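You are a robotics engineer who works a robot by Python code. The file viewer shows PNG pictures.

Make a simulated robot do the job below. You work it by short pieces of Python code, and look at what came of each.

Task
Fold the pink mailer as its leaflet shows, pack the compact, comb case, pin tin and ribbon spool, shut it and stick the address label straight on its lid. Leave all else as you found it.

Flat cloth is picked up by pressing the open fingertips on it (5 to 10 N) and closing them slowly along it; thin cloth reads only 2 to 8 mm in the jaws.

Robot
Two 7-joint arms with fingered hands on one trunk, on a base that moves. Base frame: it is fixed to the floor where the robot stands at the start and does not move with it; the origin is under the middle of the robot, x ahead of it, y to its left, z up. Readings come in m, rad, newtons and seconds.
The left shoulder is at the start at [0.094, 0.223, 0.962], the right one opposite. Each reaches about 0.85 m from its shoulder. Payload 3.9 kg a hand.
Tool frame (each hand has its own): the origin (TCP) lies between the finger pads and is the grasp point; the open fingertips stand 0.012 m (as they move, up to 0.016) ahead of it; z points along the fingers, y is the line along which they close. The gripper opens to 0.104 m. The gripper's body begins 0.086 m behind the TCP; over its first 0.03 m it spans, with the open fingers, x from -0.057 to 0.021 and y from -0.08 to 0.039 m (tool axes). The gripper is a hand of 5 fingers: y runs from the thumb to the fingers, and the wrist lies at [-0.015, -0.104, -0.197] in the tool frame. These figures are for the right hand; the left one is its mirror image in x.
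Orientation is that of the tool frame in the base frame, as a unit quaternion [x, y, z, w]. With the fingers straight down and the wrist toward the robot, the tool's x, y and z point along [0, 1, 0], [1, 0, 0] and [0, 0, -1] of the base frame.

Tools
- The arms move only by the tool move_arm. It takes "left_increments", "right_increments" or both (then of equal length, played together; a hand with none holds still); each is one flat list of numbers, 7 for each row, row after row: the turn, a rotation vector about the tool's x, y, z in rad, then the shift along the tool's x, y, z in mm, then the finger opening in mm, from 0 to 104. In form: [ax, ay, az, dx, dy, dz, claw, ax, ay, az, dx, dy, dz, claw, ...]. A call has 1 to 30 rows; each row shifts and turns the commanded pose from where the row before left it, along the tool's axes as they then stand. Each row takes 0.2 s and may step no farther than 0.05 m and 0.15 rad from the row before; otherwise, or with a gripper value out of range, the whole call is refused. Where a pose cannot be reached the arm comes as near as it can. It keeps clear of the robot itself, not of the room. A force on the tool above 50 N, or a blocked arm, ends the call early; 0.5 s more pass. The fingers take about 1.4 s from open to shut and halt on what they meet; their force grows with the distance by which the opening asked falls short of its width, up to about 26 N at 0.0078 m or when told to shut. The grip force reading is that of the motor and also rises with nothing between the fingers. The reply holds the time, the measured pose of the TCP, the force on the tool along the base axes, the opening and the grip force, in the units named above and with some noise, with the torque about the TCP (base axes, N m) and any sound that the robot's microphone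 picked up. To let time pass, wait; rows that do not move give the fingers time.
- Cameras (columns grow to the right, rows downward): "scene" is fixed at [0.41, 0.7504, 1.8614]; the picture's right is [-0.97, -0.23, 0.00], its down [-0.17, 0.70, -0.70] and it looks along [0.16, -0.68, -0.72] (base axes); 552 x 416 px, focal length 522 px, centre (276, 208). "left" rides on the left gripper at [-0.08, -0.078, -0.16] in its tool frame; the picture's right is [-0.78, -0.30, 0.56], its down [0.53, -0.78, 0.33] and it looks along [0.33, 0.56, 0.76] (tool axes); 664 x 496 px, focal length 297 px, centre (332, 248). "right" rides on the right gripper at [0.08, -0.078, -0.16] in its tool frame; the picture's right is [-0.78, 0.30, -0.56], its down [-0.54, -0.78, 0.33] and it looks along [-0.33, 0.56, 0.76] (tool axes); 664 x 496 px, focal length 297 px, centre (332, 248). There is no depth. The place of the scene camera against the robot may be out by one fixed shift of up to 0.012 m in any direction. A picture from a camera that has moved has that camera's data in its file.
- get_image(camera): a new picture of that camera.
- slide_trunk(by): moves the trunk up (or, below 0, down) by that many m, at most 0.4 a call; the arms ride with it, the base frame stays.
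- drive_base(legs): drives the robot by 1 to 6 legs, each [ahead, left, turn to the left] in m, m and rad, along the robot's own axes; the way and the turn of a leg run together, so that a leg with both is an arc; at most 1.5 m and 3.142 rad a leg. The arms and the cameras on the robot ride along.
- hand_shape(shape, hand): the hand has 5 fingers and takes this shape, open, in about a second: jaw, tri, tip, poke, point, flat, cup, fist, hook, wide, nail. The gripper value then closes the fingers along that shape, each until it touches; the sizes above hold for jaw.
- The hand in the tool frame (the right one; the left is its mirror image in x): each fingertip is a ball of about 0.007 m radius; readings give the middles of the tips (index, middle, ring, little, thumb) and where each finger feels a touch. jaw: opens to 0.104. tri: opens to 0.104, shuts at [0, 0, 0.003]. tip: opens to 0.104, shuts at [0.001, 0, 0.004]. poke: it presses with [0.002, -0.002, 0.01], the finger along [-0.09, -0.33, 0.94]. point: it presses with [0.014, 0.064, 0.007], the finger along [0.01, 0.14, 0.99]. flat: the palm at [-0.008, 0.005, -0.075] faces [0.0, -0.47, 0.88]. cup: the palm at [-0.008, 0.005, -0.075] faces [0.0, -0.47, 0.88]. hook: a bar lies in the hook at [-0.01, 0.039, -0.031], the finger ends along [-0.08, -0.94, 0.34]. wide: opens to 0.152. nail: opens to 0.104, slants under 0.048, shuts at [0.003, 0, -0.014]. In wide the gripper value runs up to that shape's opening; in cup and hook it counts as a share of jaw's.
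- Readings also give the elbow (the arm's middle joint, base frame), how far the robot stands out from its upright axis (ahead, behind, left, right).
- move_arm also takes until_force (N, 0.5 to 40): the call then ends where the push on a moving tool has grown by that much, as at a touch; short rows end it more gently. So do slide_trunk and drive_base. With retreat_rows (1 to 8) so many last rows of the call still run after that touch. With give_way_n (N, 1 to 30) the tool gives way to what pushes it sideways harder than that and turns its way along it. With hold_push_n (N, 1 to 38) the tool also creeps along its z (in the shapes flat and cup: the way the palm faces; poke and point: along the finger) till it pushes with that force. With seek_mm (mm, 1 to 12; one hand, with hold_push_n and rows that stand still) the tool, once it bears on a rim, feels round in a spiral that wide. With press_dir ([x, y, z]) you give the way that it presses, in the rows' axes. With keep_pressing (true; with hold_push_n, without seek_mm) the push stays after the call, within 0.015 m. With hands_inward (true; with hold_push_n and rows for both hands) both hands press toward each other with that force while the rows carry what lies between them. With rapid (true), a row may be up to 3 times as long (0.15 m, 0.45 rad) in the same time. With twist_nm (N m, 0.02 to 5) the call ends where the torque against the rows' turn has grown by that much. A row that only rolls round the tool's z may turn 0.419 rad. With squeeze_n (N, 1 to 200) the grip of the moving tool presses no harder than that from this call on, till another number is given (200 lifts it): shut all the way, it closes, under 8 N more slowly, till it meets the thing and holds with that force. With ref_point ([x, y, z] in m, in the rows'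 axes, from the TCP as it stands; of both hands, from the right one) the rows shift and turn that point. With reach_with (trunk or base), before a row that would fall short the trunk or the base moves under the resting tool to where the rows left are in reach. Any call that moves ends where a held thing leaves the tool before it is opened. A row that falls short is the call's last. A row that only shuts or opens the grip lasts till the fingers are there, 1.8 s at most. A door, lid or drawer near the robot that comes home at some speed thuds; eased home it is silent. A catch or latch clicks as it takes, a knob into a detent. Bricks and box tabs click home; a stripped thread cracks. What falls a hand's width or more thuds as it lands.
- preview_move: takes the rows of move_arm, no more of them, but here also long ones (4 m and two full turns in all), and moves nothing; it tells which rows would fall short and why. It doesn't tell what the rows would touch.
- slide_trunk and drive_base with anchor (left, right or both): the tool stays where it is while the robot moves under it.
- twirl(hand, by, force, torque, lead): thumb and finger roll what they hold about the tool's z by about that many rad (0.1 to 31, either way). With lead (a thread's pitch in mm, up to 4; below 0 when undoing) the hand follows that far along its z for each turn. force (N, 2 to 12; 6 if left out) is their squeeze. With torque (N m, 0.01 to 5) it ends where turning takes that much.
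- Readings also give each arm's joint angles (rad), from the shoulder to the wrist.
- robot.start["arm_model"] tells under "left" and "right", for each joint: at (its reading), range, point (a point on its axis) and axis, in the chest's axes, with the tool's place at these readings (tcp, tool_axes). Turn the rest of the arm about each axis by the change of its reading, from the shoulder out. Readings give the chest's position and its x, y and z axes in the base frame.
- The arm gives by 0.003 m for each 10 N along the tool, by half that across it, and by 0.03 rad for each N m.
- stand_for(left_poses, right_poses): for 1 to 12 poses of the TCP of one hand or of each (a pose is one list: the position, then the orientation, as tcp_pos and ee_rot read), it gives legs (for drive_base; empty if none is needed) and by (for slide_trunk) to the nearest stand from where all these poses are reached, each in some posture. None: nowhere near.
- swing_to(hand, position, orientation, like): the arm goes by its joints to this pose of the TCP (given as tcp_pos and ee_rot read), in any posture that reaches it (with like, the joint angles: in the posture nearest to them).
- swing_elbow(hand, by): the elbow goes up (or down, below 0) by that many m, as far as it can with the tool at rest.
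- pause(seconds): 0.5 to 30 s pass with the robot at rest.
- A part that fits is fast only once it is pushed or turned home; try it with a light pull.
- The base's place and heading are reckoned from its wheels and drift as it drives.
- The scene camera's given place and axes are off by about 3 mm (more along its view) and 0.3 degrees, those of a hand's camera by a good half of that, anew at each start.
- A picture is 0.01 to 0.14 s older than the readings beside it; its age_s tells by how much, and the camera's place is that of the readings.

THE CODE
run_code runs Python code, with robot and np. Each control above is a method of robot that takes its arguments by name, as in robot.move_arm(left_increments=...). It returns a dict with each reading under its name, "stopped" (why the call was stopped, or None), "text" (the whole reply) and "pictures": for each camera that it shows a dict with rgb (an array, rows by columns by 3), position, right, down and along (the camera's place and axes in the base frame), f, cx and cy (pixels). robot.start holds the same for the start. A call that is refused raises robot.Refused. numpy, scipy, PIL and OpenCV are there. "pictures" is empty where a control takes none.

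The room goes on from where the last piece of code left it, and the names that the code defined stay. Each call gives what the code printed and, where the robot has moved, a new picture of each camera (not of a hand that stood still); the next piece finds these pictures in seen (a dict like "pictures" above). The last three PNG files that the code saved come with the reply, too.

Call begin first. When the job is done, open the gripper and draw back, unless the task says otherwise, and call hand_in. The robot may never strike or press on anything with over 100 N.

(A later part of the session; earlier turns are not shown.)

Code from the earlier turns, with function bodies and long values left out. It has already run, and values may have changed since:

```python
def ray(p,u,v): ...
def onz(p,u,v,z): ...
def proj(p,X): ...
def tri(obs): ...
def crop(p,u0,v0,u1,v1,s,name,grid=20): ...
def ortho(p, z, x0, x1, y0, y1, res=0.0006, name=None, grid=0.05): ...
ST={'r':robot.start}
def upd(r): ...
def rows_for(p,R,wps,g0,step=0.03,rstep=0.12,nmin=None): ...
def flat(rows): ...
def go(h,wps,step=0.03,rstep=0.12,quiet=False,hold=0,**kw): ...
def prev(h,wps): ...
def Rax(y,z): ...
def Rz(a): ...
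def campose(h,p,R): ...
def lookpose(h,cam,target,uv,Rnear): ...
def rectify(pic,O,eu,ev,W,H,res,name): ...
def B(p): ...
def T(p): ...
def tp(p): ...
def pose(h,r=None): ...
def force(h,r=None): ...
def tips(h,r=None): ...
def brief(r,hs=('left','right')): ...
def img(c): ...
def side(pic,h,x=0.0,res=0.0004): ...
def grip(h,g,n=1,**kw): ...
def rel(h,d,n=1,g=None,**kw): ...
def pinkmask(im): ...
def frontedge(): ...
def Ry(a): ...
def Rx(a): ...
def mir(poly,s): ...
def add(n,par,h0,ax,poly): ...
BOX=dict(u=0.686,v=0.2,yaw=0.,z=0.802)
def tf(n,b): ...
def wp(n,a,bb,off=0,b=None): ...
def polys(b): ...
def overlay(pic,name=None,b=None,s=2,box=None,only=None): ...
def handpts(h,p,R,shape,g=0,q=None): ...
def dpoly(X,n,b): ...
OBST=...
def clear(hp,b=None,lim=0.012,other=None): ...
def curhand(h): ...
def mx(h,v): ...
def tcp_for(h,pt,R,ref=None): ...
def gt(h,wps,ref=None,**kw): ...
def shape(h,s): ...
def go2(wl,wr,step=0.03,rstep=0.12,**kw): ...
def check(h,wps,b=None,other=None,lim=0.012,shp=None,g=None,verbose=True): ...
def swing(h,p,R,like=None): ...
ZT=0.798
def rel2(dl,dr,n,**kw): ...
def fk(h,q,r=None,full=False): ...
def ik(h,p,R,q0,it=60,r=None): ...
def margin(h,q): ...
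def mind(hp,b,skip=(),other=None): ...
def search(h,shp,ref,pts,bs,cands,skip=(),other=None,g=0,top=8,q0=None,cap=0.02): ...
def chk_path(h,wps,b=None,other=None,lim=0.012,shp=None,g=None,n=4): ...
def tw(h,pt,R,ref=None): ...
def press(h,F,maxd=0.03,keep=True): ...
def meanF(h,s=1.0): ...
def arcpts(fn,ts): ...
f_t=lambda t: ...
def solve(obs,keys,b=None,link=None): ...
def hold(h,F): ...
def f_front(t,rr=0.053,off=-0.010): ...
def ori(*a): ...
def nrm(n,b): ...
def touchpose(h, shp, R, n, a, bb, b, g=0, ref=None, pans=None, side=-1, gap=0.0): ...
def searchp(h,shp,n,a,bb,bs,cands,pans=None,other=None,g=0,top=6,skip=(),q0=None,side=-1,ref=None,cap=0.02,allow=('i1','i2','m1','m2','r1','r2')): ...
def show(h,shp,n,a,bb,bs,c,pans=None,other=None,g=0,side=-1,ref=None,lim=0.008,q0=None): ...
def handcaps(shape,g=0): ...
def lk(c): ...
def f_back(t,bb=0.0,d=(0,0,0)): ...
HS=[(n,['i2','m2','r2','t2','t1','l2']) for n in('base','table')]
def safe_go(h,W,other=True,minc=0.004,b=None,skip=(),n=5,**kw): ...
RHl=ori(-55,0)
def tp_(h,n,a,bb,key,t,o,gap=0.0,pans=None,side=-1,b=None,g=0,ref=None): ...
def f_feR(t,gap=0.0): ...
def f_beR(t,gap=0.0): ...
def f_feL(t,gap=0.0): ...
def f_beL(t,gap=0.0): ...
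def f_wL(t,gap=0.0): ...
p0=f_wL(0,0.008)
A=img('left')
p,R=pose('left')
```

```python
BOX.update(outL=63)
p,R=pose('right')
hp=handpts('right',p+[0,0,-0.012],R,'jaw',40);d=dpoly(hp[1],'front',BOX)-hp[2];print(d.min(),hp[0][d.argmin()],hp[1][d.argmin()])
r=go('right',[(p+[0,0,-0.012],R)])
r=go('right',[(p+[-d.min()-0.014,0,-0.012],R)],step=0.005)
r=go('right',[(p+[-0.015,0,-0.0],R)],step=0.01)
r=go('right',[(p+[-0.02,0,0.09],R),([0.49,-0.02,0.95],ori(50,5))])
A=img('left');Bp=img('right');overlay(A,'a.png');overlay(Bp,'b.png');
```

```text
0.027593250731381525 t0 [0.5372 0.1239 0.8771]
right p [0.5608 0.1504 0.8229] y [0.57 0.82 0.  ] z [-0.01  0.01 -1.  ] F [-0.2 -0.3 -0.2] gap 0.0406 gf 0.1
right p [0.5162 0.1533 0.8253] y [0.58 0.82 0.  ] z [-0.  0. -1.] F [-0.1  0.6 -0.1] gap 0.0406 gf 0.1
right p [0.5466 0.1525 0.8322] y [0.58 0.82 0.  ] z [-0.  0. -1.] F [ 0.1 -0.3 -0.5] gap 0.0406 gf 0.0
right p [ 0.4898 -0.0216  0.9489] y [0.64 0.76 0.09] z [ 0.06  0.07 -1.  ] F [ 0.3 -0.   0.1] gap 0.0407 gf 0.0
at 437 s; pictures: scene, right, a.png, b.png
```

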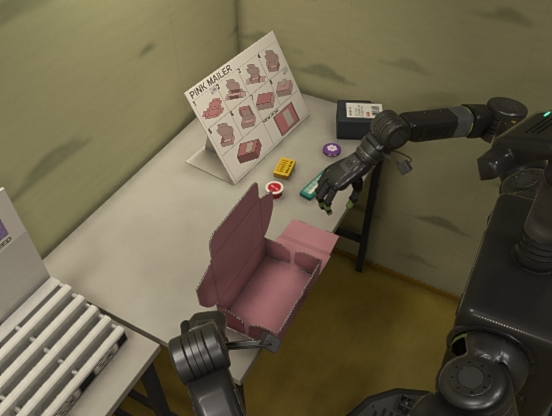

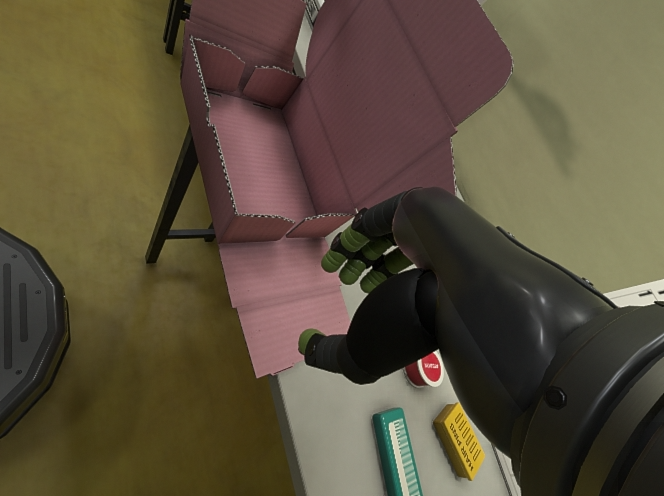

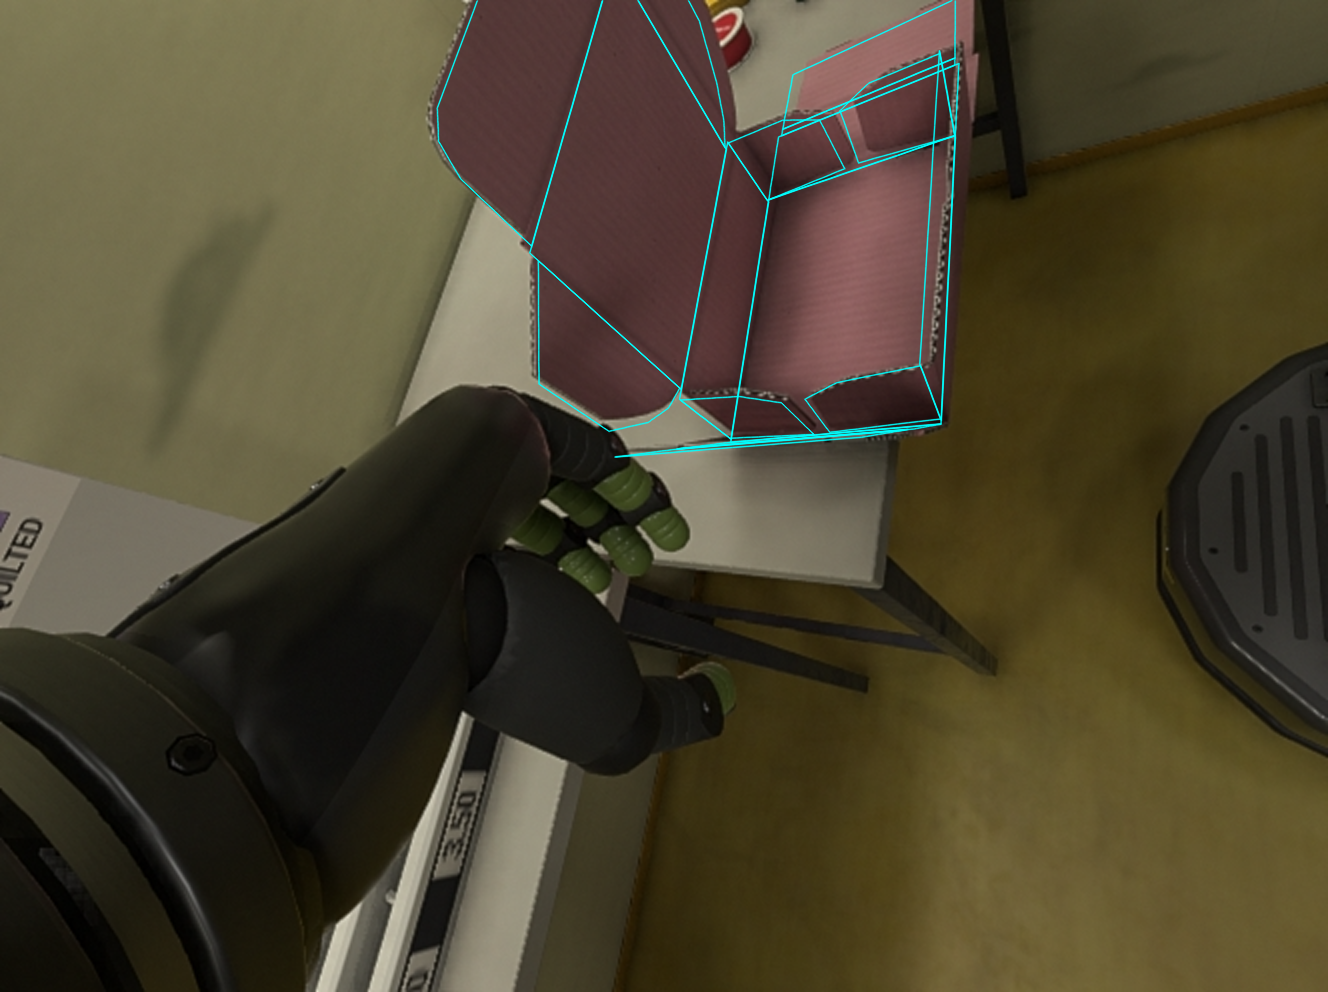

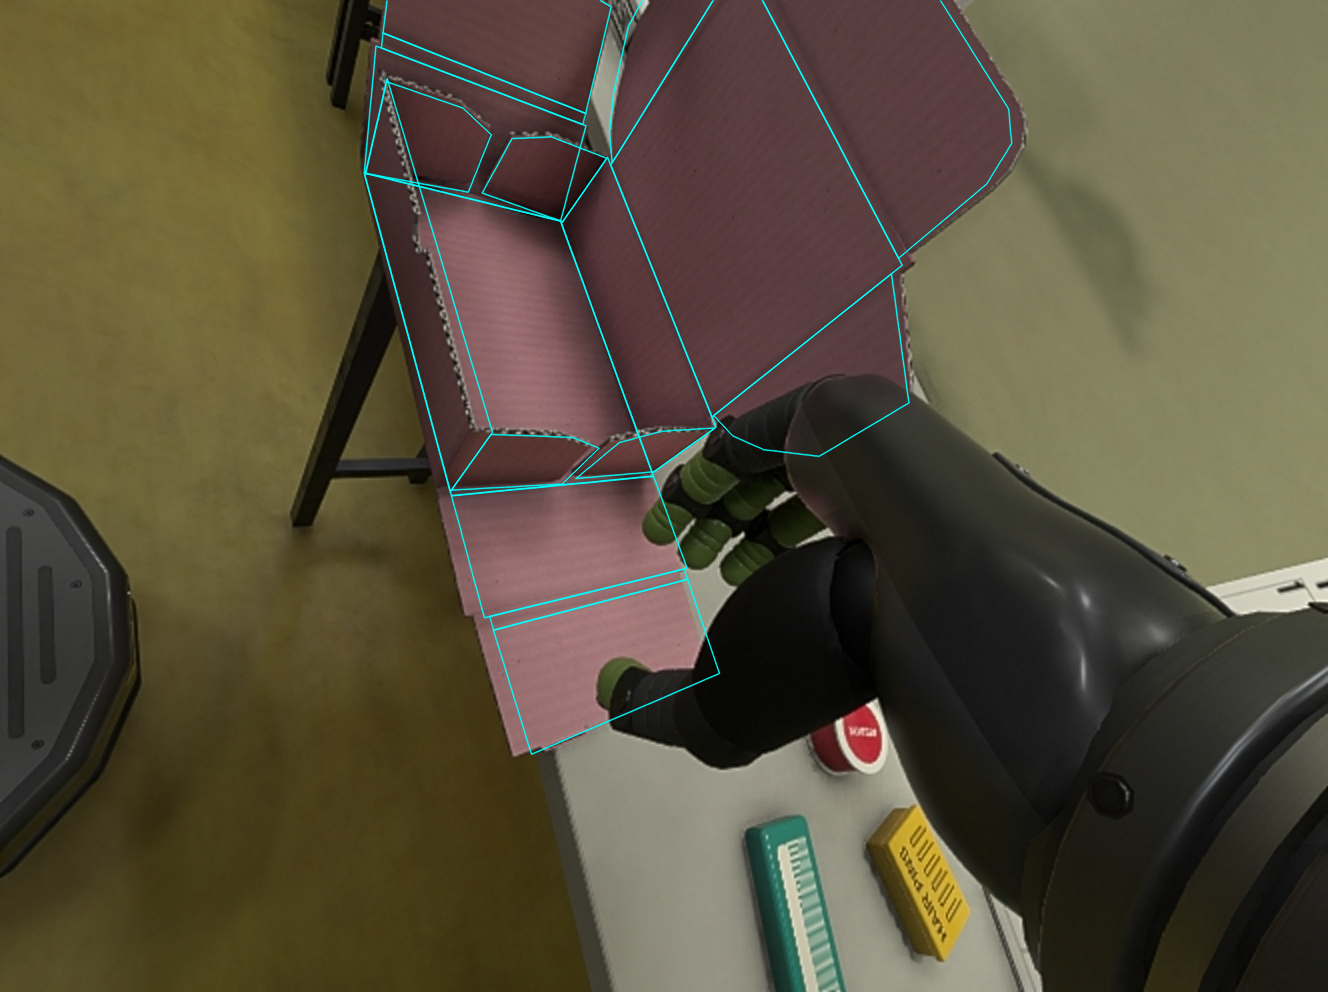

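```python
c=solve([(Bp,'inR',-0.069,-0.258,257,378),(Bp,'outR',-0.074,-0.1855,232,307),(Bp,'front',-0.143,-0.1125,237,214),(Bp,'front',-0.143,0.1125,192,38),(Bp,'lid',0.286,-0.105,456,132),(Bp,'base',0.074,0.1125,282,110),(A,'front',-0.143,0.1125,467,183),(A,'front',-0.143,-0.1125,480,23),(A,'lid',0.286,0.105,262,122)],['u','v','yaw','front','back'])
print(onz(Bp,270,378,ZT),onz(Bp,295,494,ZT),onz(A,441,291,ZT))
BOX.update(c)
ph=wp('base',-0.006,0.046,0.013)
safe_go('left',[([0.53,0.33,1.0],RHl),(ph+[-0.01,0,0.12],RHl),(ph+[0,0,0.012],RHl)],minc=0.002)
press('left',18,0.025);print(tips('left'))
overlay(img('left'),'a.png');
```

```text
{'u': 0.5652, 'v': 0.2, 'yaw': 0.3038, 'front': 84.5716, 'back': 85.3631} res [-0.9  0.9  2.4  1.7 -1.9  0.5 -3.  -1.4 -4.1  2.5 -1.3  2.4 -3.6 -0.6 -2.2 -0.7 -0.9  3.5]
[ 0.5128 -0.0626  0.798 ] [ 0.5093 -0.1652  0.798 ] [0.5157 0.4148 0.798 ]
  !! left 1 err 0.010 min 27 mm lid/l0
  !! left 2 err 0.021 min 13 mm base/i2
Traceback (most recent call last):
  File "code68", line 6, in <module>
    safe_go('left',[([0.53,0.33,1.0],RHl),(ph+[-0.01,0,0.12],RHl),(ph+[0,0,0.012],RHl)],minc=0.002)
    ~~~~~~~^^^^^^^^^^^^^^^^^^^^^^^^^^^^^^^^^^^^^^^^^^^^^^^^^^^^^^^^^^^^^^^^^^^^^^^^^^^^^^^^^^^^^^^^
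  File "code55", line 13, in safe_go
    if bad: raise RuntimeError('path not clear')
            ^^^^^^^^^^^^^^^^^^^^^^^^^^^^^^^^^^^^
RuntimeError: path not clear
at 437 s; pictures: none, as the robot has not moved
```

```python
print(ST['r']['left_joint angles'],ST['r']['right_joint angles'])
W=[([0.53,0.33,1.0],RHl),(ph+[-0.01,0,0.12],RHl),(ph+[0,0,0.012],RHl)]
prev('left',W);check('left',W);
```

```text
[1.223, 1.227, -0.909, 1.932, -1.417, 1.257, 2.841] [1.075, 1.267, -0.967, 2.169, 1.506, -0.981, -0.04]
every row is in reach
left fingertips at the last pose, as now bent (base frame): [[0.606, 0.073, 0.823], [0.622, 0.079, 0.823], [0.638, 0.084, 0.827], [0.653, 0.088, 0.839], [0.593, 0.127, 0.824]]
0 err 0.0037 [ 0.85  0.31 -0.21  1.99 -2.14  1.99  2.98] 
1 err 0.0003 [ 0.77  0.17 -0.4   1.9  -2.38  1.81  2.97] 
2 err 0.0004 [ 0.58  0.2  -0.44  1.79 -2.46  1.54  2.82]
at 437 s; pictures: scene
```

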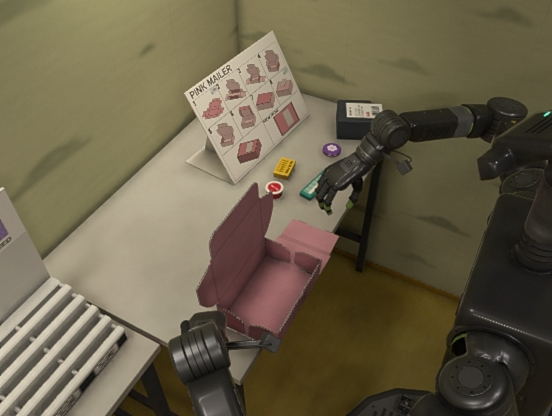

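```python
pf=np.array([0.48,0.66,1.08]);Rf=ori(-20,20)
prev('left',[(pf,Rf)])
r=go('left',[(pf,Rf)])
q,e=ik('left',pf,Rf,[1.2,1.2,-0.9,1.9,1.7,-1.2,-0.3],it=200);print(q,e,r['left_joint angles'])
r=swing('left',pf,Rf,q)
```

```text
every row is in reach
left fingertips at the last pose, as now bent (base frame): [[0.647, 0.501, 1.087], [0.657, 0.515, 1.087], [0.665, 0.529, 1.091], [0.673, 0.543, 1.103], [0.608, 0.536, 1.069]]
left p [0.4782 0.659  1.0801] y [ 0.88 -0.32  0.34] z [ 0.32 -0.12 -0.94] F [0.3 0.1 0.6] gap 0.04 gf 0.0
[ 1.1051  1.9385 -0.9443  1.949   2.1475 -0.6807 -0.4355] 0.0002365943725047663 [1.23, 1.925, -1.028, 1.953, -1.042, 0.721, 2.737]
left p [0.4801 0.6605 1.08  ] y [ 0.88 -0.32  0.35] z [ 0.33 -0.12 -0.94] F [-0.3  0.1  0.1] gap 0.04 gf 0.1
[1.154, 1.936, -0.967, 1.944, 2.142, -0.703, -0.436]
at 445 s; pictures: scene, left
```

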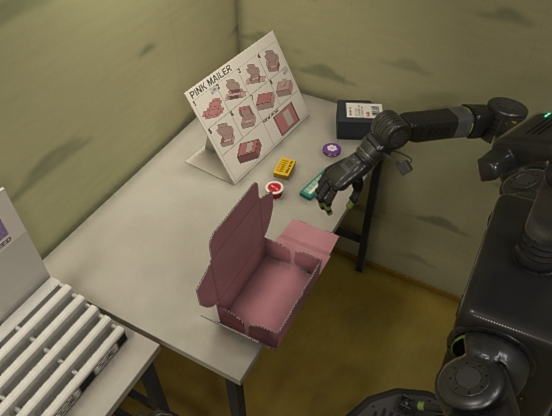

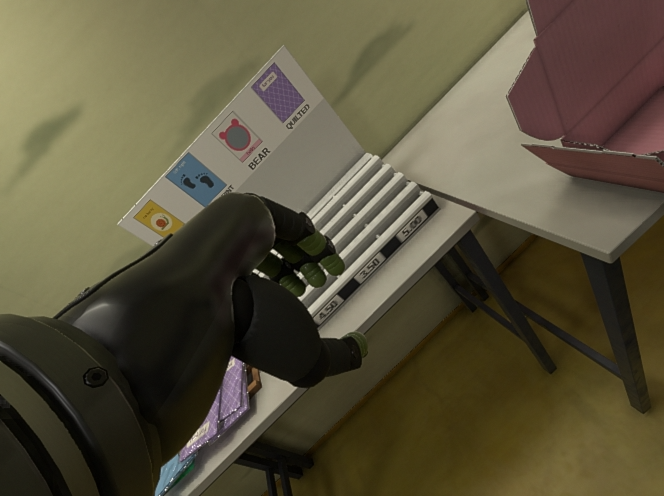

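```python
BOX.update(u=0.565,v=0.200,yaw=0.3,front=86,back=86)
OBST['table'][0][0]=0.512
safe_go('left',[([0.52,0.45,1.04],RHl),([0.53,0.33,1.0],RHl),(ph+[-0.01,0,0.12],RHl),(ph+[0,0,0.012],RHl)],minc=0.002)
press('left',18,0.025);print(tips('left'),ST['r']['left_joint angles'])
hpL=curhand('left')
Bs=[dict(BOX,outR=t) for t in(0,20,40)]
for shp,ps,rs in(('point',(85,100,115),(0,45,90)),('flat',(40,55,70),(0,))):
    searchp('right',shp,'inR',-0.065,-0.215,Bs,[((y,p,r_),(y,p,r_)) for y in(0,15,30,45,60,75) for p in ps for r_ in rs],pans=['inR','ridR','outR'],other=hpL,top=6,cap=0.004)
overlay(img('left'),'a.png');
```

```text
left p [0.5572 0.2457 0.8274] y [ 0.57 -0.82 -0.  ] z [-0.01 -0.   -1.  ] F [-0.5 -0.6 -0.9] gap 0.04 gf 0.1
left p [0.5571 0.2443 0.8155] y [ 0.57 -0.82  0.  ] z [-0.   -0.01 -1.  ] F [-1.2  0.7 18.8] gap 0.0412 gf 0.1
   left_mean force: [-0.53, 0.85, 15.21] | left_still pressing with: 18 | left_touch: [[-0.0098, 0.0276, 0.0123], [0.0087, 0.0248, 0.012], -, -, [-0.0042, -0.0328, 0.0121]] | right_mean force: [-0.13, 0.03, -0.15]
[[0.5671 0.2191 0.8119]
 [0.5813 0.2288 0.8113]
 [0.5955 0.2363 0.8154]
 [0.6104 0.2441 0.8268]
 [0.5411 0.268  0.8127]] [0.97, 0.6, -1.115, 1.777, 1.023, -1.059, 0.066]
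((0, 115, 90), (0, 115, 90)) 0.42 4 table/i2@0 i2 i2 r1 [ 0.03  0.03 -0.72  1.44  1.21  1.48  0.49]
((15, 85, 0), (15, 85, 0)) 0.52 4 table/i2@0 i2 i2 i2 [-0.24  0.12  0.03  1.52 -0.18  0.96  0.35]
((15, 115, 90), (15, 115, 90)) 0.4 4 table/i2@0 i2 i2 i2 [ 0.17  0.37 -1.11  1.62  1.49  1.57  0.51]
((30, 85, 0), (30, 85, 0)) 0.55 4 table/i2@0 i2 i2 i2 [ 0.23  0.83 -1.09  1.42  0.85  1.28 -0.12]
((30, 85, 45), (30, 85, 45)) 0.77 4 table/i2@0 i2 i2 i2 [-0.29  0.37 -0.41  1.72  0.73  0.79  0.3 ]
((30, 100, 45), (30, 100, 45)) 0.47 4 table/i2@0 i2 i2 i2 [ 0.13  0.54 -1.03  1.43  1.1   1.4   0.26]
((0, 55, 0), (0, 55, 0)) 0.54 4 table/m2@0 m2 i2 i2 [-0.27  0.66 -0.69  1.97 -1.61 -0.86  1.97]
((0, 70, 0), (0, 70, 0)) 0.42 4 table/m2@0 m2 i2 i2 [-0.24  0.46 -0.57  1.68 -2.17 -0.91  2.41]
((15, 70, 0), (15, 70, 0)) 0.39 4 table/m2@0 m2 m2 i2 [-0.36 -0.01  0.14  1.67 -0.57  0.74  0.61]
((15, 55, 0), (15, 55, 0)) 0.33 4 table/m2@0 m2 m2 i2 [-0.49 -0.01  0.17  1.96 -1.1   0.46  1.16]
((15, 40, 0), (15, 40, 0)) 0.29 4 table/m2@0 m2 i2 i2 [-0.31  1.   -0.6   2.22 -1.11 -0.62  1.75]
((0, 40, 0), (0, 40, 0)) 0.28 4 table/m2@0 m2 i2 i2 [-0.08  0.89 -0.94  2.23 -1.05 -1.07  1.65]
at 454 s; pictures: scene, left, a.png
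```

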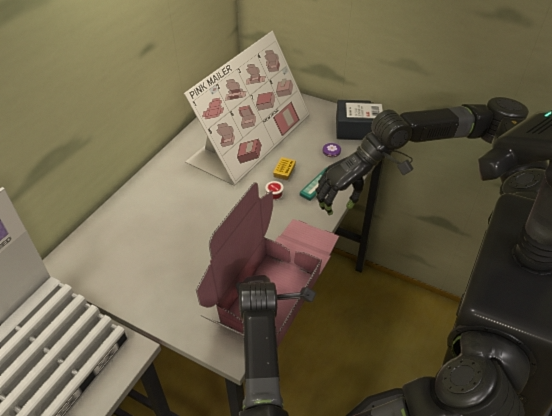

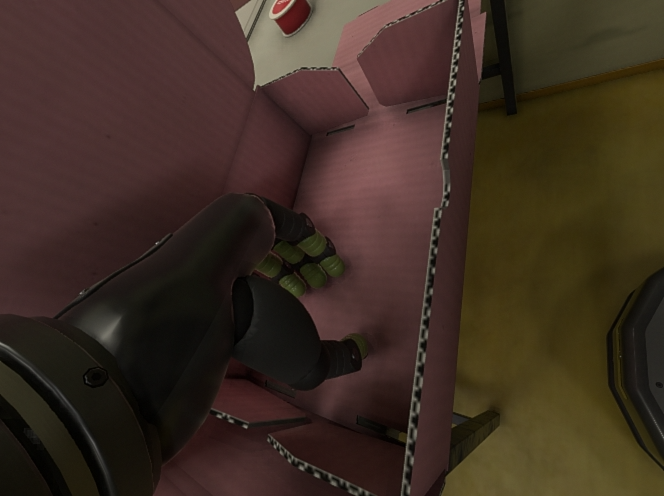

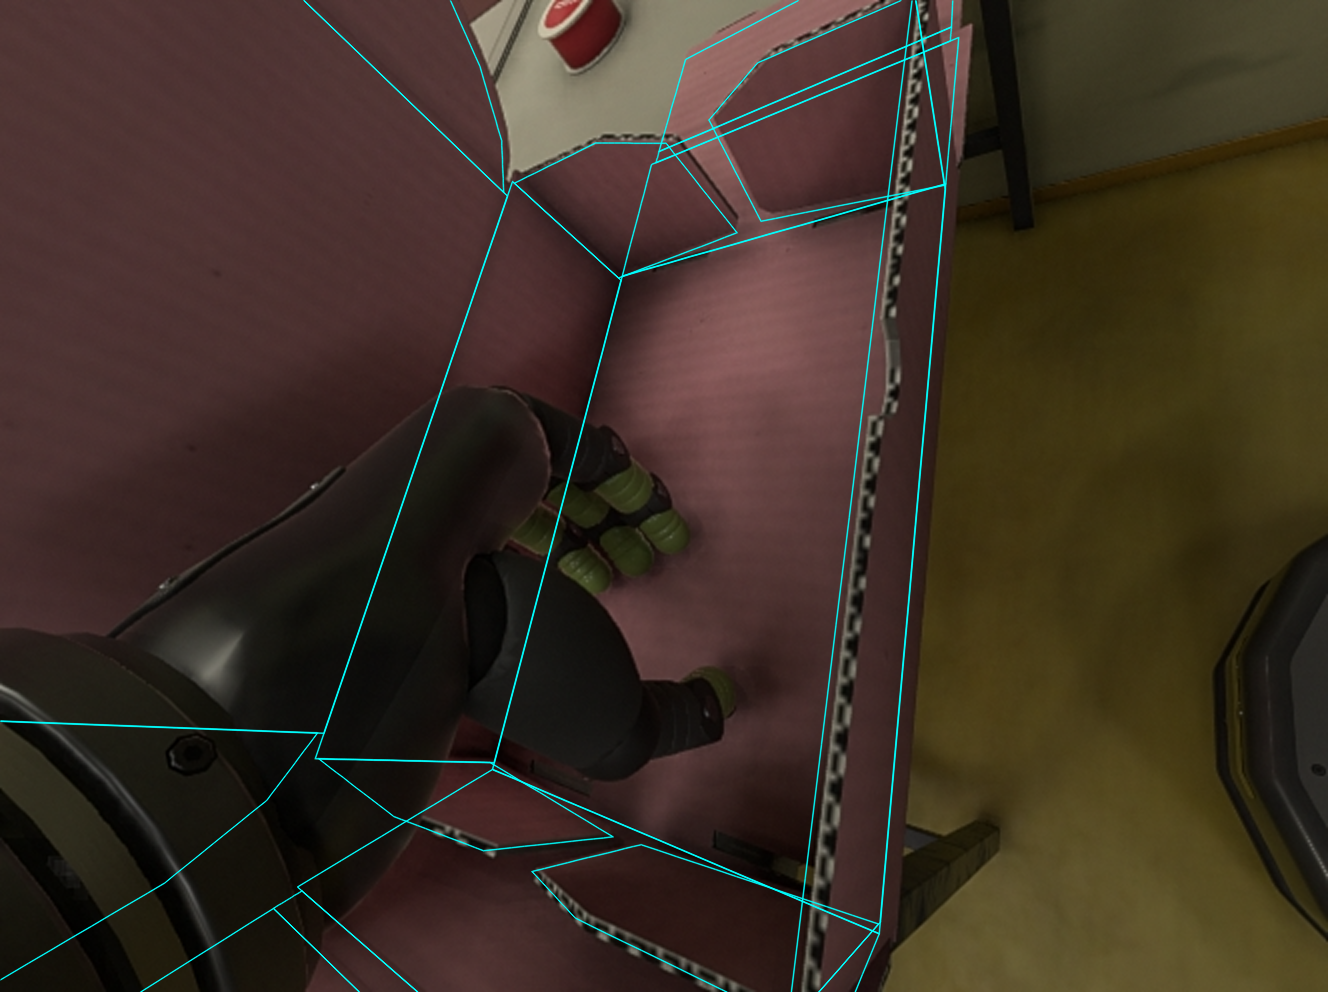

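```python
BOX.update(front=84.5,u=0.564)
shape('right','point')
oR=(32,85,45)
def f_wR(t,a=-0.0645,gap=0.0,o=oR): return tp_('right','inR',a,-0.218,'outR',t,o,gap,pans=['inR','ridR','outR'])
p0=f_wR(0,gap=0.012)
W=[tw('right',[0.47,-0.08,0.88],ori(40,50,25)),tw('right',[0.465,-0.05,0.82],ori(*oR)),(p0[0]+[-0.03,0,0],p0[1]),p0]
prev('right',W)
safe_go('right',W,minc=0.002);print(tips('right')[0],ST['r']['right_joint angles'])
r=go('right',[f_wR(t) for t in(0,5,10,15)],step=0.004);print(meanF('right',0.6))
overlay(img('right'),'a.png',b=dict(BOX,outR=15));
```

```text
every row is in reach
right fingertips at the last pose, as now bent (base frame): [[0.48, -0.142, 0.781], [0.413, -0.126, 0.716], [0.412, -0.135, 0.704], [0.41, -0.145, 0.694], [0.446, -0.124, 0.762]]
right p [0.4757 0.0125 0.7233] y [ 0.43 -0.56  0.7 ] z [ 0.84  0.53 -0.09] F [0.3 0.9 0.9] gap 0.0959 gf 0.0
   left_still pressing with: 18 | left_touch: [[-0.0098, 0.025, 0.0113], [0.0102, 0.0232, 0.011], -, -, [-0.0041, -0.0316, 0.011]]
[ 0.4989 -0.0139  0.7774] [-0.265, -0.059, 0.131, 1.37, 2.852, -0.922, -2.037]
right p [0.48   0.0108 0.7628] y [ 0.43 -0.57  0.7 ] z [ 0.85  0.53 -0.09] F [ 0.2  0.6 -1. ] gap 0.0959 gf 0.0
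   left_still pressing with: 18 | left_touch: [[-0.0097, 0.0256, 0.0107], [0.01, 0.0229, 0.0113], -, -, [-0.004, -0.0316, 0.0114]] | right_touch: [[0.018, 0.0683, 0.0049], -, -, -, -]
[ 0.21  0.2  -1.3 ]
at 465 s; pictures: scene, right, a.png
```

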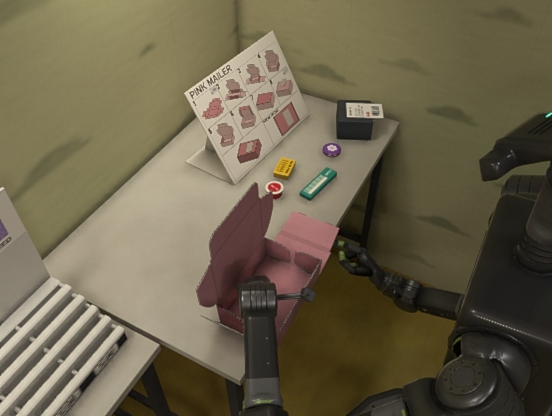

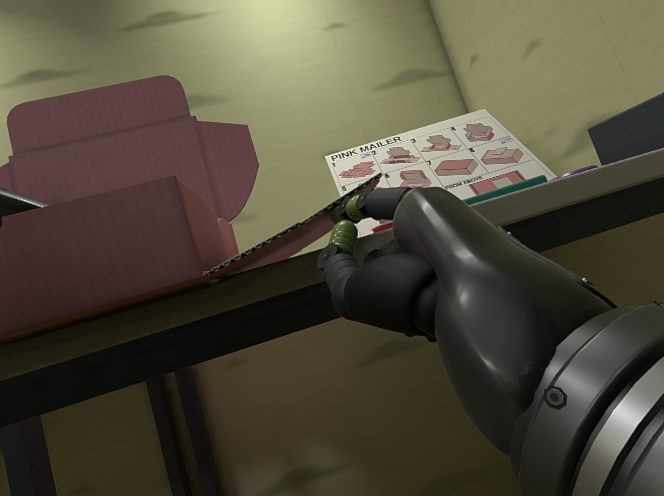

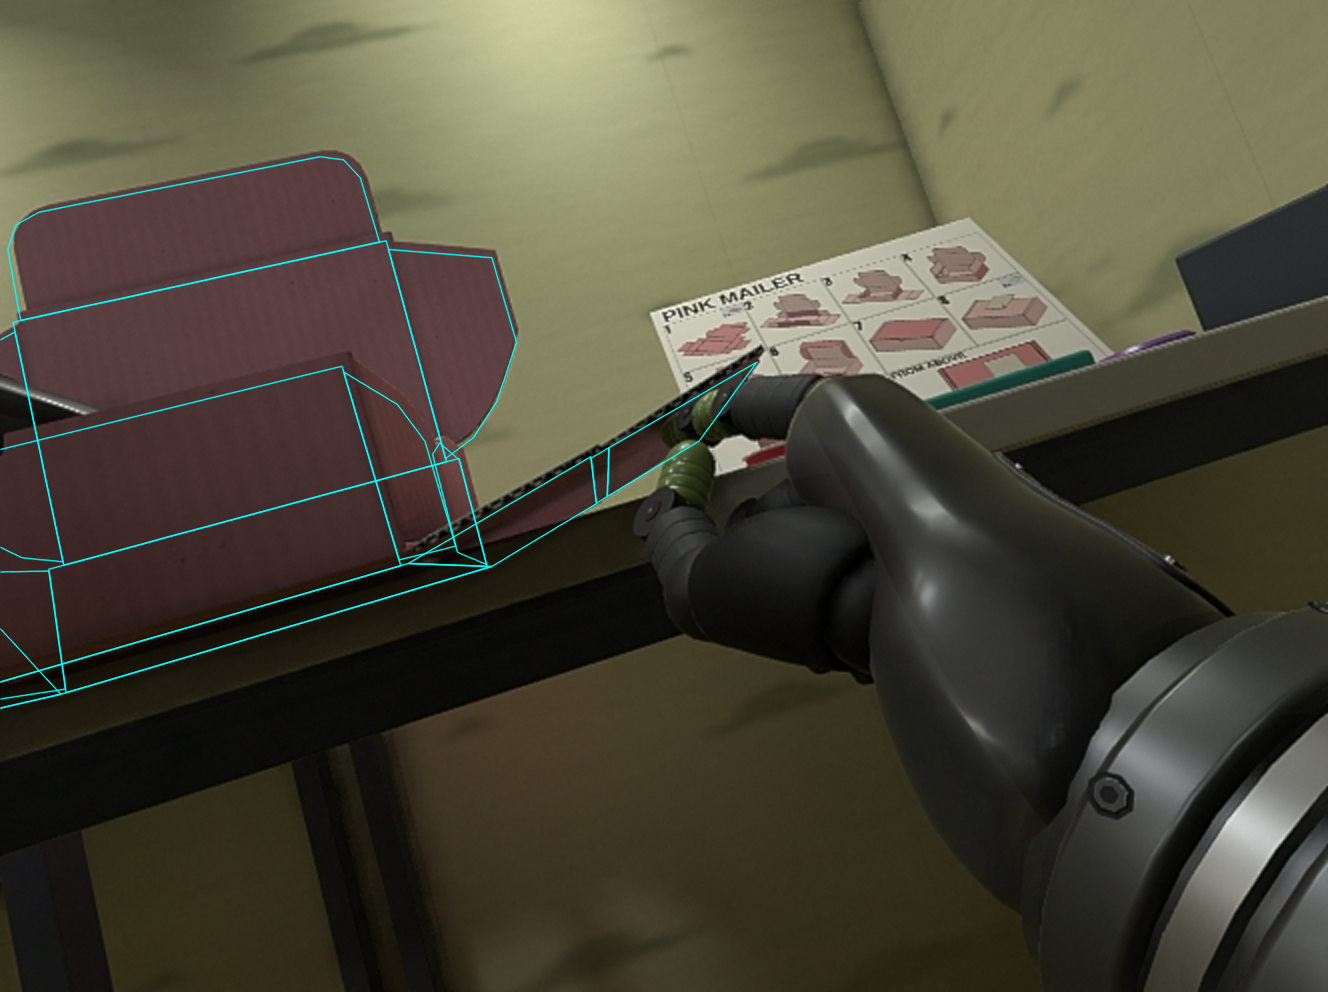

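```python
def f_wR2(t,gap=0.0):
    f=np.clip((t-15)/75,0,1);o=np.array(oR)*(1-f)+np.array((58,45,15))*f
    return f_wR(t,np.interp(t,[15,40,90],[-0.0645,-0.052,-0.04]),gap,tuple(o))
ts=(25,40,55,70,85,95)
check('right',[f_wR2(t) for t in ts],b=[dict(BOX,outR=min(t,90)) for t in ts],other=curhand('left'),lim=0.006)
r=prev('right',[f_wR2(t) for t in ts])
assert 'every row' in r['text']
r=go('right',[f_wR2(t) for t in(20,25,32,40,48,56,64,72,80,88,94)],step=0.007,rstep=0.05);print(meanF('right',1),ST['r']['right_joint angles'])
overlay(img('left'),'a.png',b=dict(BOX,outR=90));
```

```text
0 err 0.0000 [-0.35  0.04  0.08  1.66  2.79 -0.68 -1.96] inR/i1:1 inR/i2:0
1 err 0.0002 [-0.36  0.24  0.02  1.81  2.7  -0.51 -1.87] inR/i1:2 inR/i2:0
2 err 0.0002 [-0.34  0.48 -0.06  1.93  2.64 -0.37 -1.77] inR/i1:4 inR/i2:0
3 err 0.0003 [-0.25  0.75 -0.19  2.    2.6  -0.25 -1.65] inR/i1:6 inR/i2:0
4 err 0.0000 [-0.01  1.01 -0.44  2.03  2.57 -0.19 -1.53] inR/i2:0
5 err 0.0001 [ 0.16  1.07 -0.62  2.04  2.53 -0.15 -1.47] inR/i1:0 inR/i2:-8
every row is in reach
right fingertips at the last pose, as now bent (base frame): [[0.528, -0.047, 0.901], [0.463, -0.115, 0.89], [0.467, -0.13, 0.888], [0.471, -0.142, 0.89], [0.49, -0.066, 0.898]]
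right p [0.4961 0.0457 0.8549] y [0.58 0.44 0.68] z [ 0.38  0.59 -0.71] F [-0.5 -2.1 -0.2] gap 0.0961 gf 0.0
   left_still pressing with: 18 | left_touch: [[-0.0103, 0.0259, 0.0108], [0.0088, 0.0231, 0.0111], -, -, [-0.004, -0.0303, 0.0115]] | right_touch: [[0.018, 0.0672, 0.0059], -, -, -, -]
[-0.39 -2.71 -0.2 ] [0.094, 1.035, -0.527, 2.054, 2.208, -0.168, -1.176]
at 473 s; pictures: scene, right, a.png
```

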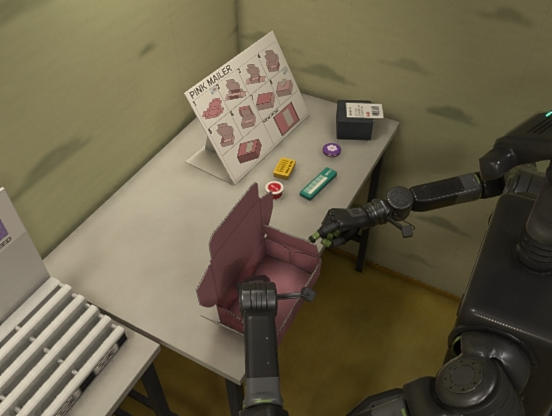

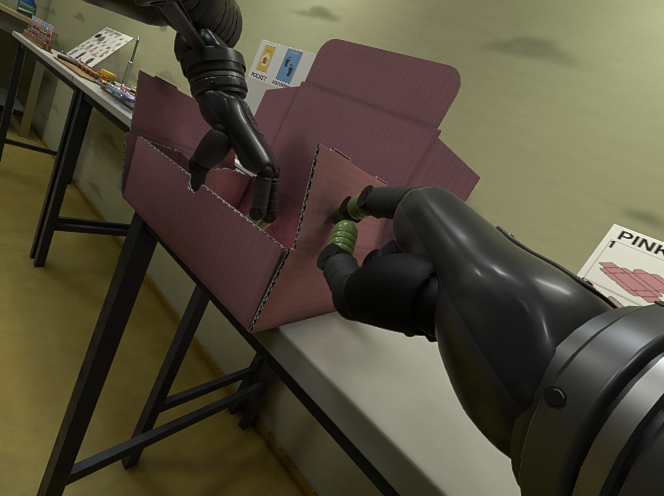

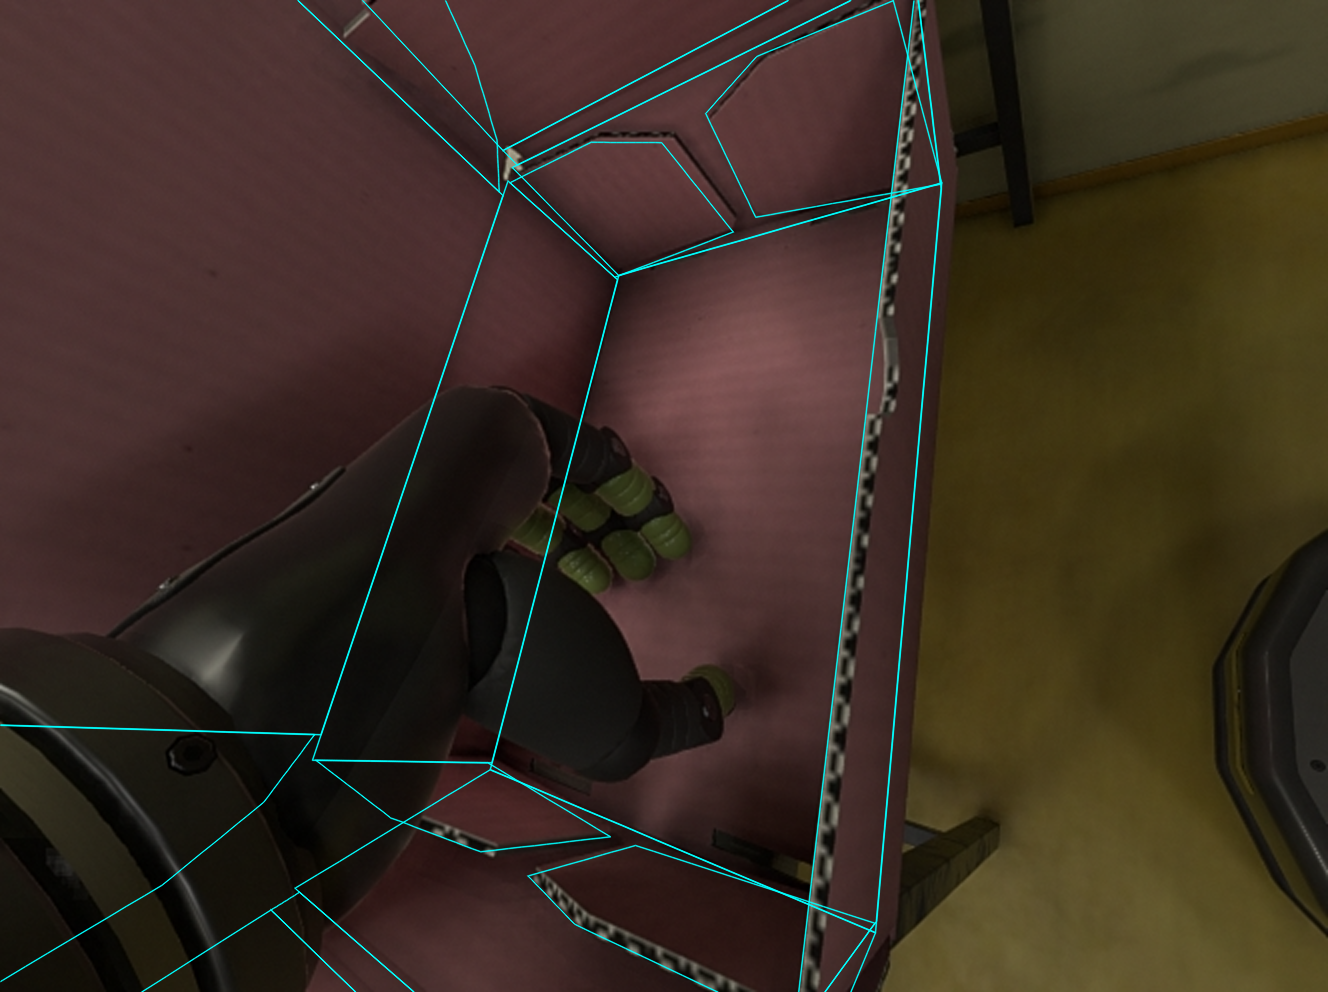

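```python
r=go('right',[f_wR2(t) for t in(80,65,50)],step=0.01)
BOX.update(outR=62)
p,R=pose('right')
safe_go('right',[(p+[-0.02,-0.04,0.02],R),([0.50,-0.08,0.93],ori(70,10))],minc=0.002)
shape('right','jaw');r=go('right',[(None,None,60)])
print(ST['r']['right_joint angles'])
A=img('right');overlay(A,'a.png')
def roll(h,out,phi,o,rr=0.045,a=-0.006,gap=0.0,gmax=64,tgap=0.0005):
    S_='R' if h=='right' else 'L';s=-1 if h=='right' else 1
    b=dict(BOX);b.update({'out'+S_:out,'rid'+S_:phi/2,'in'+S_:phi/2});R=ori(*o);g=gmax
    for it in range(8):
        ref=mx(h,[-0.011,g/2000+0.007,0.004])
        N=-tf('in'+S_,b)[0][:,2];p=wp('in'+S_,a,s*(0.193+rr),-0.02,b)-R.apply(ref)
        hp=handpts(h,p,R,'jaw',g);fi=np.array([n[0] in 'imrl' and n[-1].isdigit() for n in hp[0]]);X=hp[1][fi].copy();tot=0
        for _ in range(20):
            d=(dpoly(X,'in'+S_,b)-hp[2][fi]).min()-gap
            if abs(d)<2e-4: break
            X-=N*d;tot+=d
        p=p-N*tot
        if phi<100: break
        Rt,t=tf('out'+S_,b);tip=p+R.apply(mx(h,[0,-(g/2000+0.007),0.003]));dt=-((tip-t)@Rt[:,2])-0.008-0.0013-tgap
        if abs(dt)<3e-4 or (dt<0 and g>=gmax): break
        g=float(np.clip(g-dt*1000,0,gmax))
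    return (p,R,g),b
hpL=curhand('left')
for o in((80,5,0),(86,0,0)):
  q=ST['r']['right_joint angles']
  for out,phi in((62,0),(90,10),(90,50),(90,90),(90,110),(90,135),(90,160),(90,180)):
    (p,R,g),b=roll('right',out,phi,o);q,e=ik('right',p,R,q,it=150)
    print(out,phi,p,round(g),'e%.3f'%e,round(margin('right',q),2),clear(handpts('right',p,R,'jaw',g,q),b,0.004,hpL))
```

```text
right p [0.4817 0.0118 0.8155] y [ 0.6  -0.13  0.79] z [ 0.66  0.64 -0.4 ] F [0.2 0.1 0.1] gap 0.0 gf 0.1
   left_still pressing with: 18 | left_touch: [[-0.0097, 0.0268, 0.0109], [0.0102, 0.0239, 0.0106], -, -, [-0.0044, -0.0308, 0.0116]]
right p [ 0.5021 -0.0811  0.9296] y [0.34 0.93 0.17] z [ 0.06  0.16 -0.99] F [0.  0.2 0.5] gap 0.0 gf 0.0
   left_still pressing with: 18 | left_touch: [[-0.0102, 0.0249, 0.0109], [0.01, 0.0226, 0.0113], -, -, [-0.0037, -0.0307, 0.0113]]
right p [ 0.501  -0.0795  0.9312] y [0.34 0.92 0.17] z [ 0.05  0.16 -0.99] F [-0.1 -0.   0.1] gap 0.0602 gf 0.0
   left_mean force: [-0.96, 2.33, 18.86] | left_still pressing with: 18 | left_touch: [[-0.0101, 0.025, 0.0118], [0.0107, 0.0229, 0.011], -, -, [-0.0042, -0.0315, 0.0108]] | right_mean force: [0.09, 0.07, 0.08]
[0.656, 1.18, -0.478, 1.868, 1.866, -1.21, -0.794]
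62 0 [ 0.5414 -0.0348  0.8962] 64 e0.000 0.62 inR/i0:4 inR/i1:0 inR/m1:3
90 10 [0.541  0.0442 0.9256] 64 e0.000 0.62 inR/i1:0 inR/i2:1 inR/m1:3 inR/m2:4
90 50 [0.5408 0.0793 0.9152] 64 e0.000 0.65 inR/i2:0 inR/m2:2
90 90 [0.5407 0.0986 0.8852] 64 e0.000 0.71 inR/i2:0 inR/m2:0 inR/r2:4
90 110 [0.5419 0.1062 0.8689] 50 e0.000 0.73 feR/t2:1 outR/t2:1 ridR/t2:4 inR/i2:1 inR/m2:0 inR/r2:3
90 135 [0.5425 0.103  0.8494] 43 e0.000 0.76 feR/t2:0 outR/t2:1 inR/i2:2 inR/m2:0 inR/r2:0
90 160 [0.5437 0.0968 0.8355] 31 e0.000 0.78 feR/t2:0 outR/t2:1 inR/l2:1 inR/m2:2 inR/r2:0
90 180 [0.5445 0.0921 0.8284] 21 e0.000 0.79 feR/t2:0 outR/t2:1 inR/l2:0 inR/r2:4
62 0 [ 0.5454 -0.0382  0.8986] 64 e0.000 0.5 inR/i0:2 inR/i1:0 inR/m0:3 inR/m1:1 inR/r1:3
90 10 [0.5449 0.0428 0.929 ] 64 e0.000 0.5 inR/i1:0 inR/i2:1 inR/m1:1 inR/m2:2 inR/r1:3
90 50 [0.5447 0.0786 0.9177] 64 e0.000 0.53 inR/i2:0 inR/m2:1
90 90 [0.5446 0.0971 0.8886] 64 e0.000 0.59 inR/i2:0 inR/m2:0 inR/r2:4
90 110 [0.5452 0.106  0.8717] 48 e0.000 0.62 feR/t2:2 outR/t2:1 ridR/t2:1 inR/i2:0 inR/m2:0 inR/r2:3
90 135 [0.5455 0.1027 0.8519] 41 e0.000 0.64 feR/t2:0 outR/t1:3 outR/t2:1 ridR/t1:3 inR/i2:1 inR/m2:0 inR/r2:2
90 160 [0.546  0.0957 0.8369] 27 e0.000 0.67 feR/t2:0 outR/t2:1 inR/i2:1 inR/l2:3 inR/m2:0 inR/r2:0
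90 180 [0.5465 0.0895 0.83  ] 15 e0.000 0.67 feR/t2:0 outR/t2:1 inR/i2:4 inR/l2:0 inR/m2:2 inR/r2:1
at 481 s; pictures: scene, right, a.png
```

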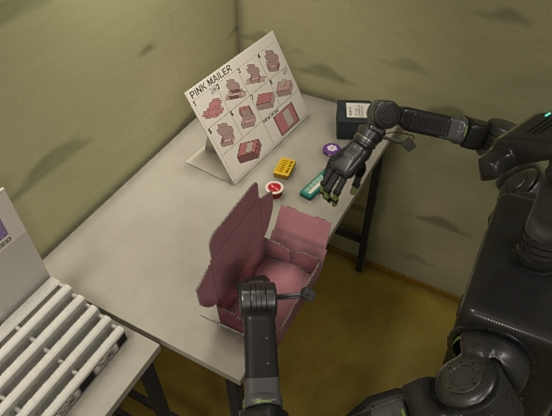

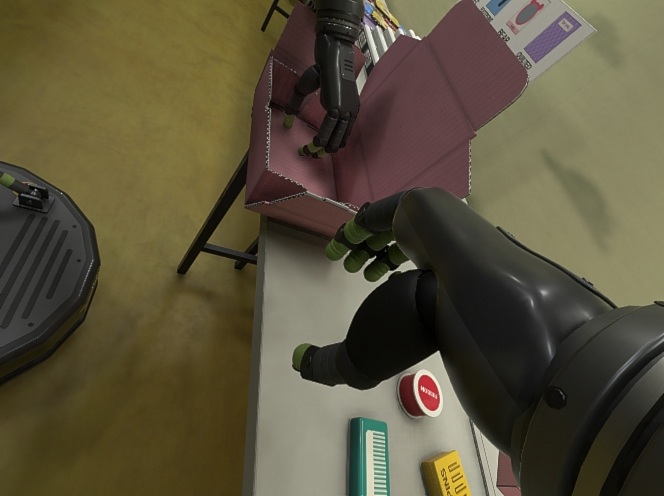

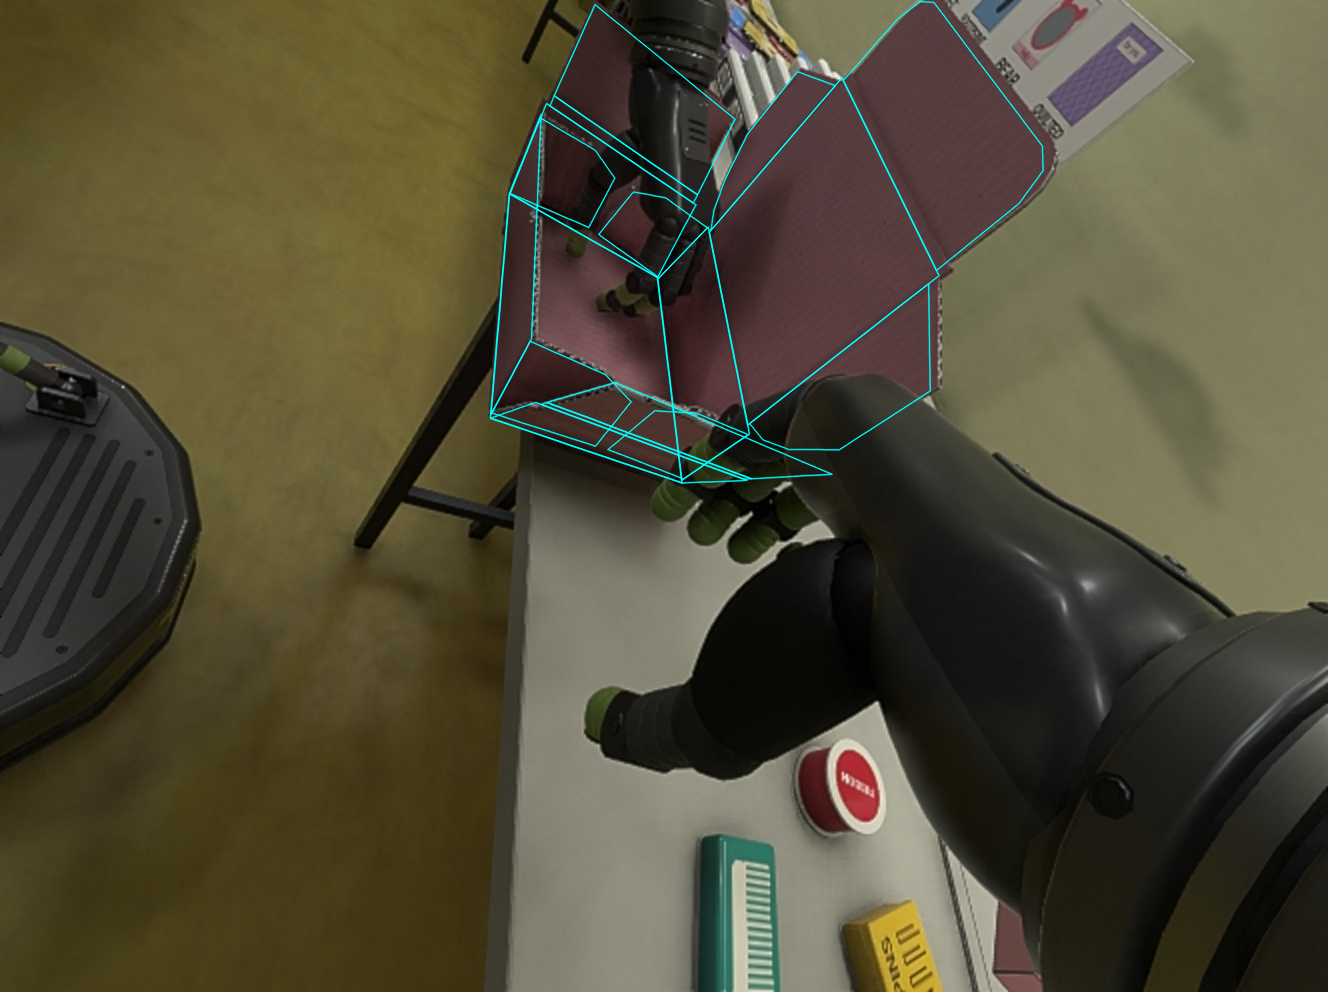

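```python
BOX.update(outR=67)
def f_roll(h,out,phi,gap=0.0):
    s=1 if h=='right' else -1
    o=(s*86,np.interp(phi,[0,90,130,175],[6,12,10,0]),0)
    return roll(h,out,phi,o,gap=gap,tgap=np.interp(phi,[100,115,135],[0.008,0.003,0.0005]))[0]
p0=f_roll('right',67,0,0.012)
safe_go('right',[p0],minc=0.004)
r=go('right',[f_roll('right',o_,ph_) for o_,ph_ in((70,0),(78,3),(86,6),(90,12),(90,25),(90,40),(90,55))],step=0.005,rstep=0.04);print(meanF('right',0.6))
A1=img('left')
r=go('right',[f_roll('right',90,ph_) for ph_ in(65,75,85,95)],step=0.005,rstep=0.04);print(meanF('right',0.6))
overlay(A1,'a.png',b=dict(BOX,outR=90,ridR=27,inR=27),box=(200,0,520,240),s=3)
overlay(img('left'),'b.png',b=dict(BOX,outR=90,ridR=47,inR=47),box=(200,0,520,240),s=3);overlay(img('right'),'c.png',b=dict(BOX,outR=90,ridR=47,inR=47));
```

```text
right p [ 0.5447 -0.0358  0.8981] y [0.06 0.99 0.11] z [ 0.01  0.11 -0.99] F [ 0.8 -0.7  0. ] gap 0.0652 gf 0.1
   left_still pressing with: 18 | left_touch: [[-0.0093, 0.0252, 0.0113], [0.0097, 0.023, 0.0108], -, -, [-0.0035, -0.0313, 0.011]]
right p [0.5448 0.0821 0.9089] y [0.07 0.98 0.16] z [ 0.01  0.16 -0.99] F [-0.9 -1.3  0.9] gap 0.0652 gf 0.2
   left_still pressing with: 18 | left_touch: [[-0.0102, 0.0255, 0.0107], [0.0101, 0.023, 0.0107], -, -, [-0.0044, -0.031, 0.0113]] | right_touch: [[0.0103, 0.0419, 0.0119], -, -, -, -]
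[ 0.19 -1.88  1.22]
right p [0.5449 0.0981 0.8774] y [0.07 0.98 0.21] z [ 0.02  0.21 -0.98] F [ 0.3 -0.8  1.3] gap 0.0645 gf 0.1
   left_still pressing with: 18 | left_touch: [[-0.0096, 0.025, 0.011], [0.01, 0.0233, 0.0103], -, -, [-0.0039, -0.0305, 0.0108]] | right_touch: [-, [-0.0087, 0.0375, 0.0118], -, -, -]
[ 0.36 -0.33  1.61]
at 493 s; pictures: scene, right, a.png, b.png, c.png
```

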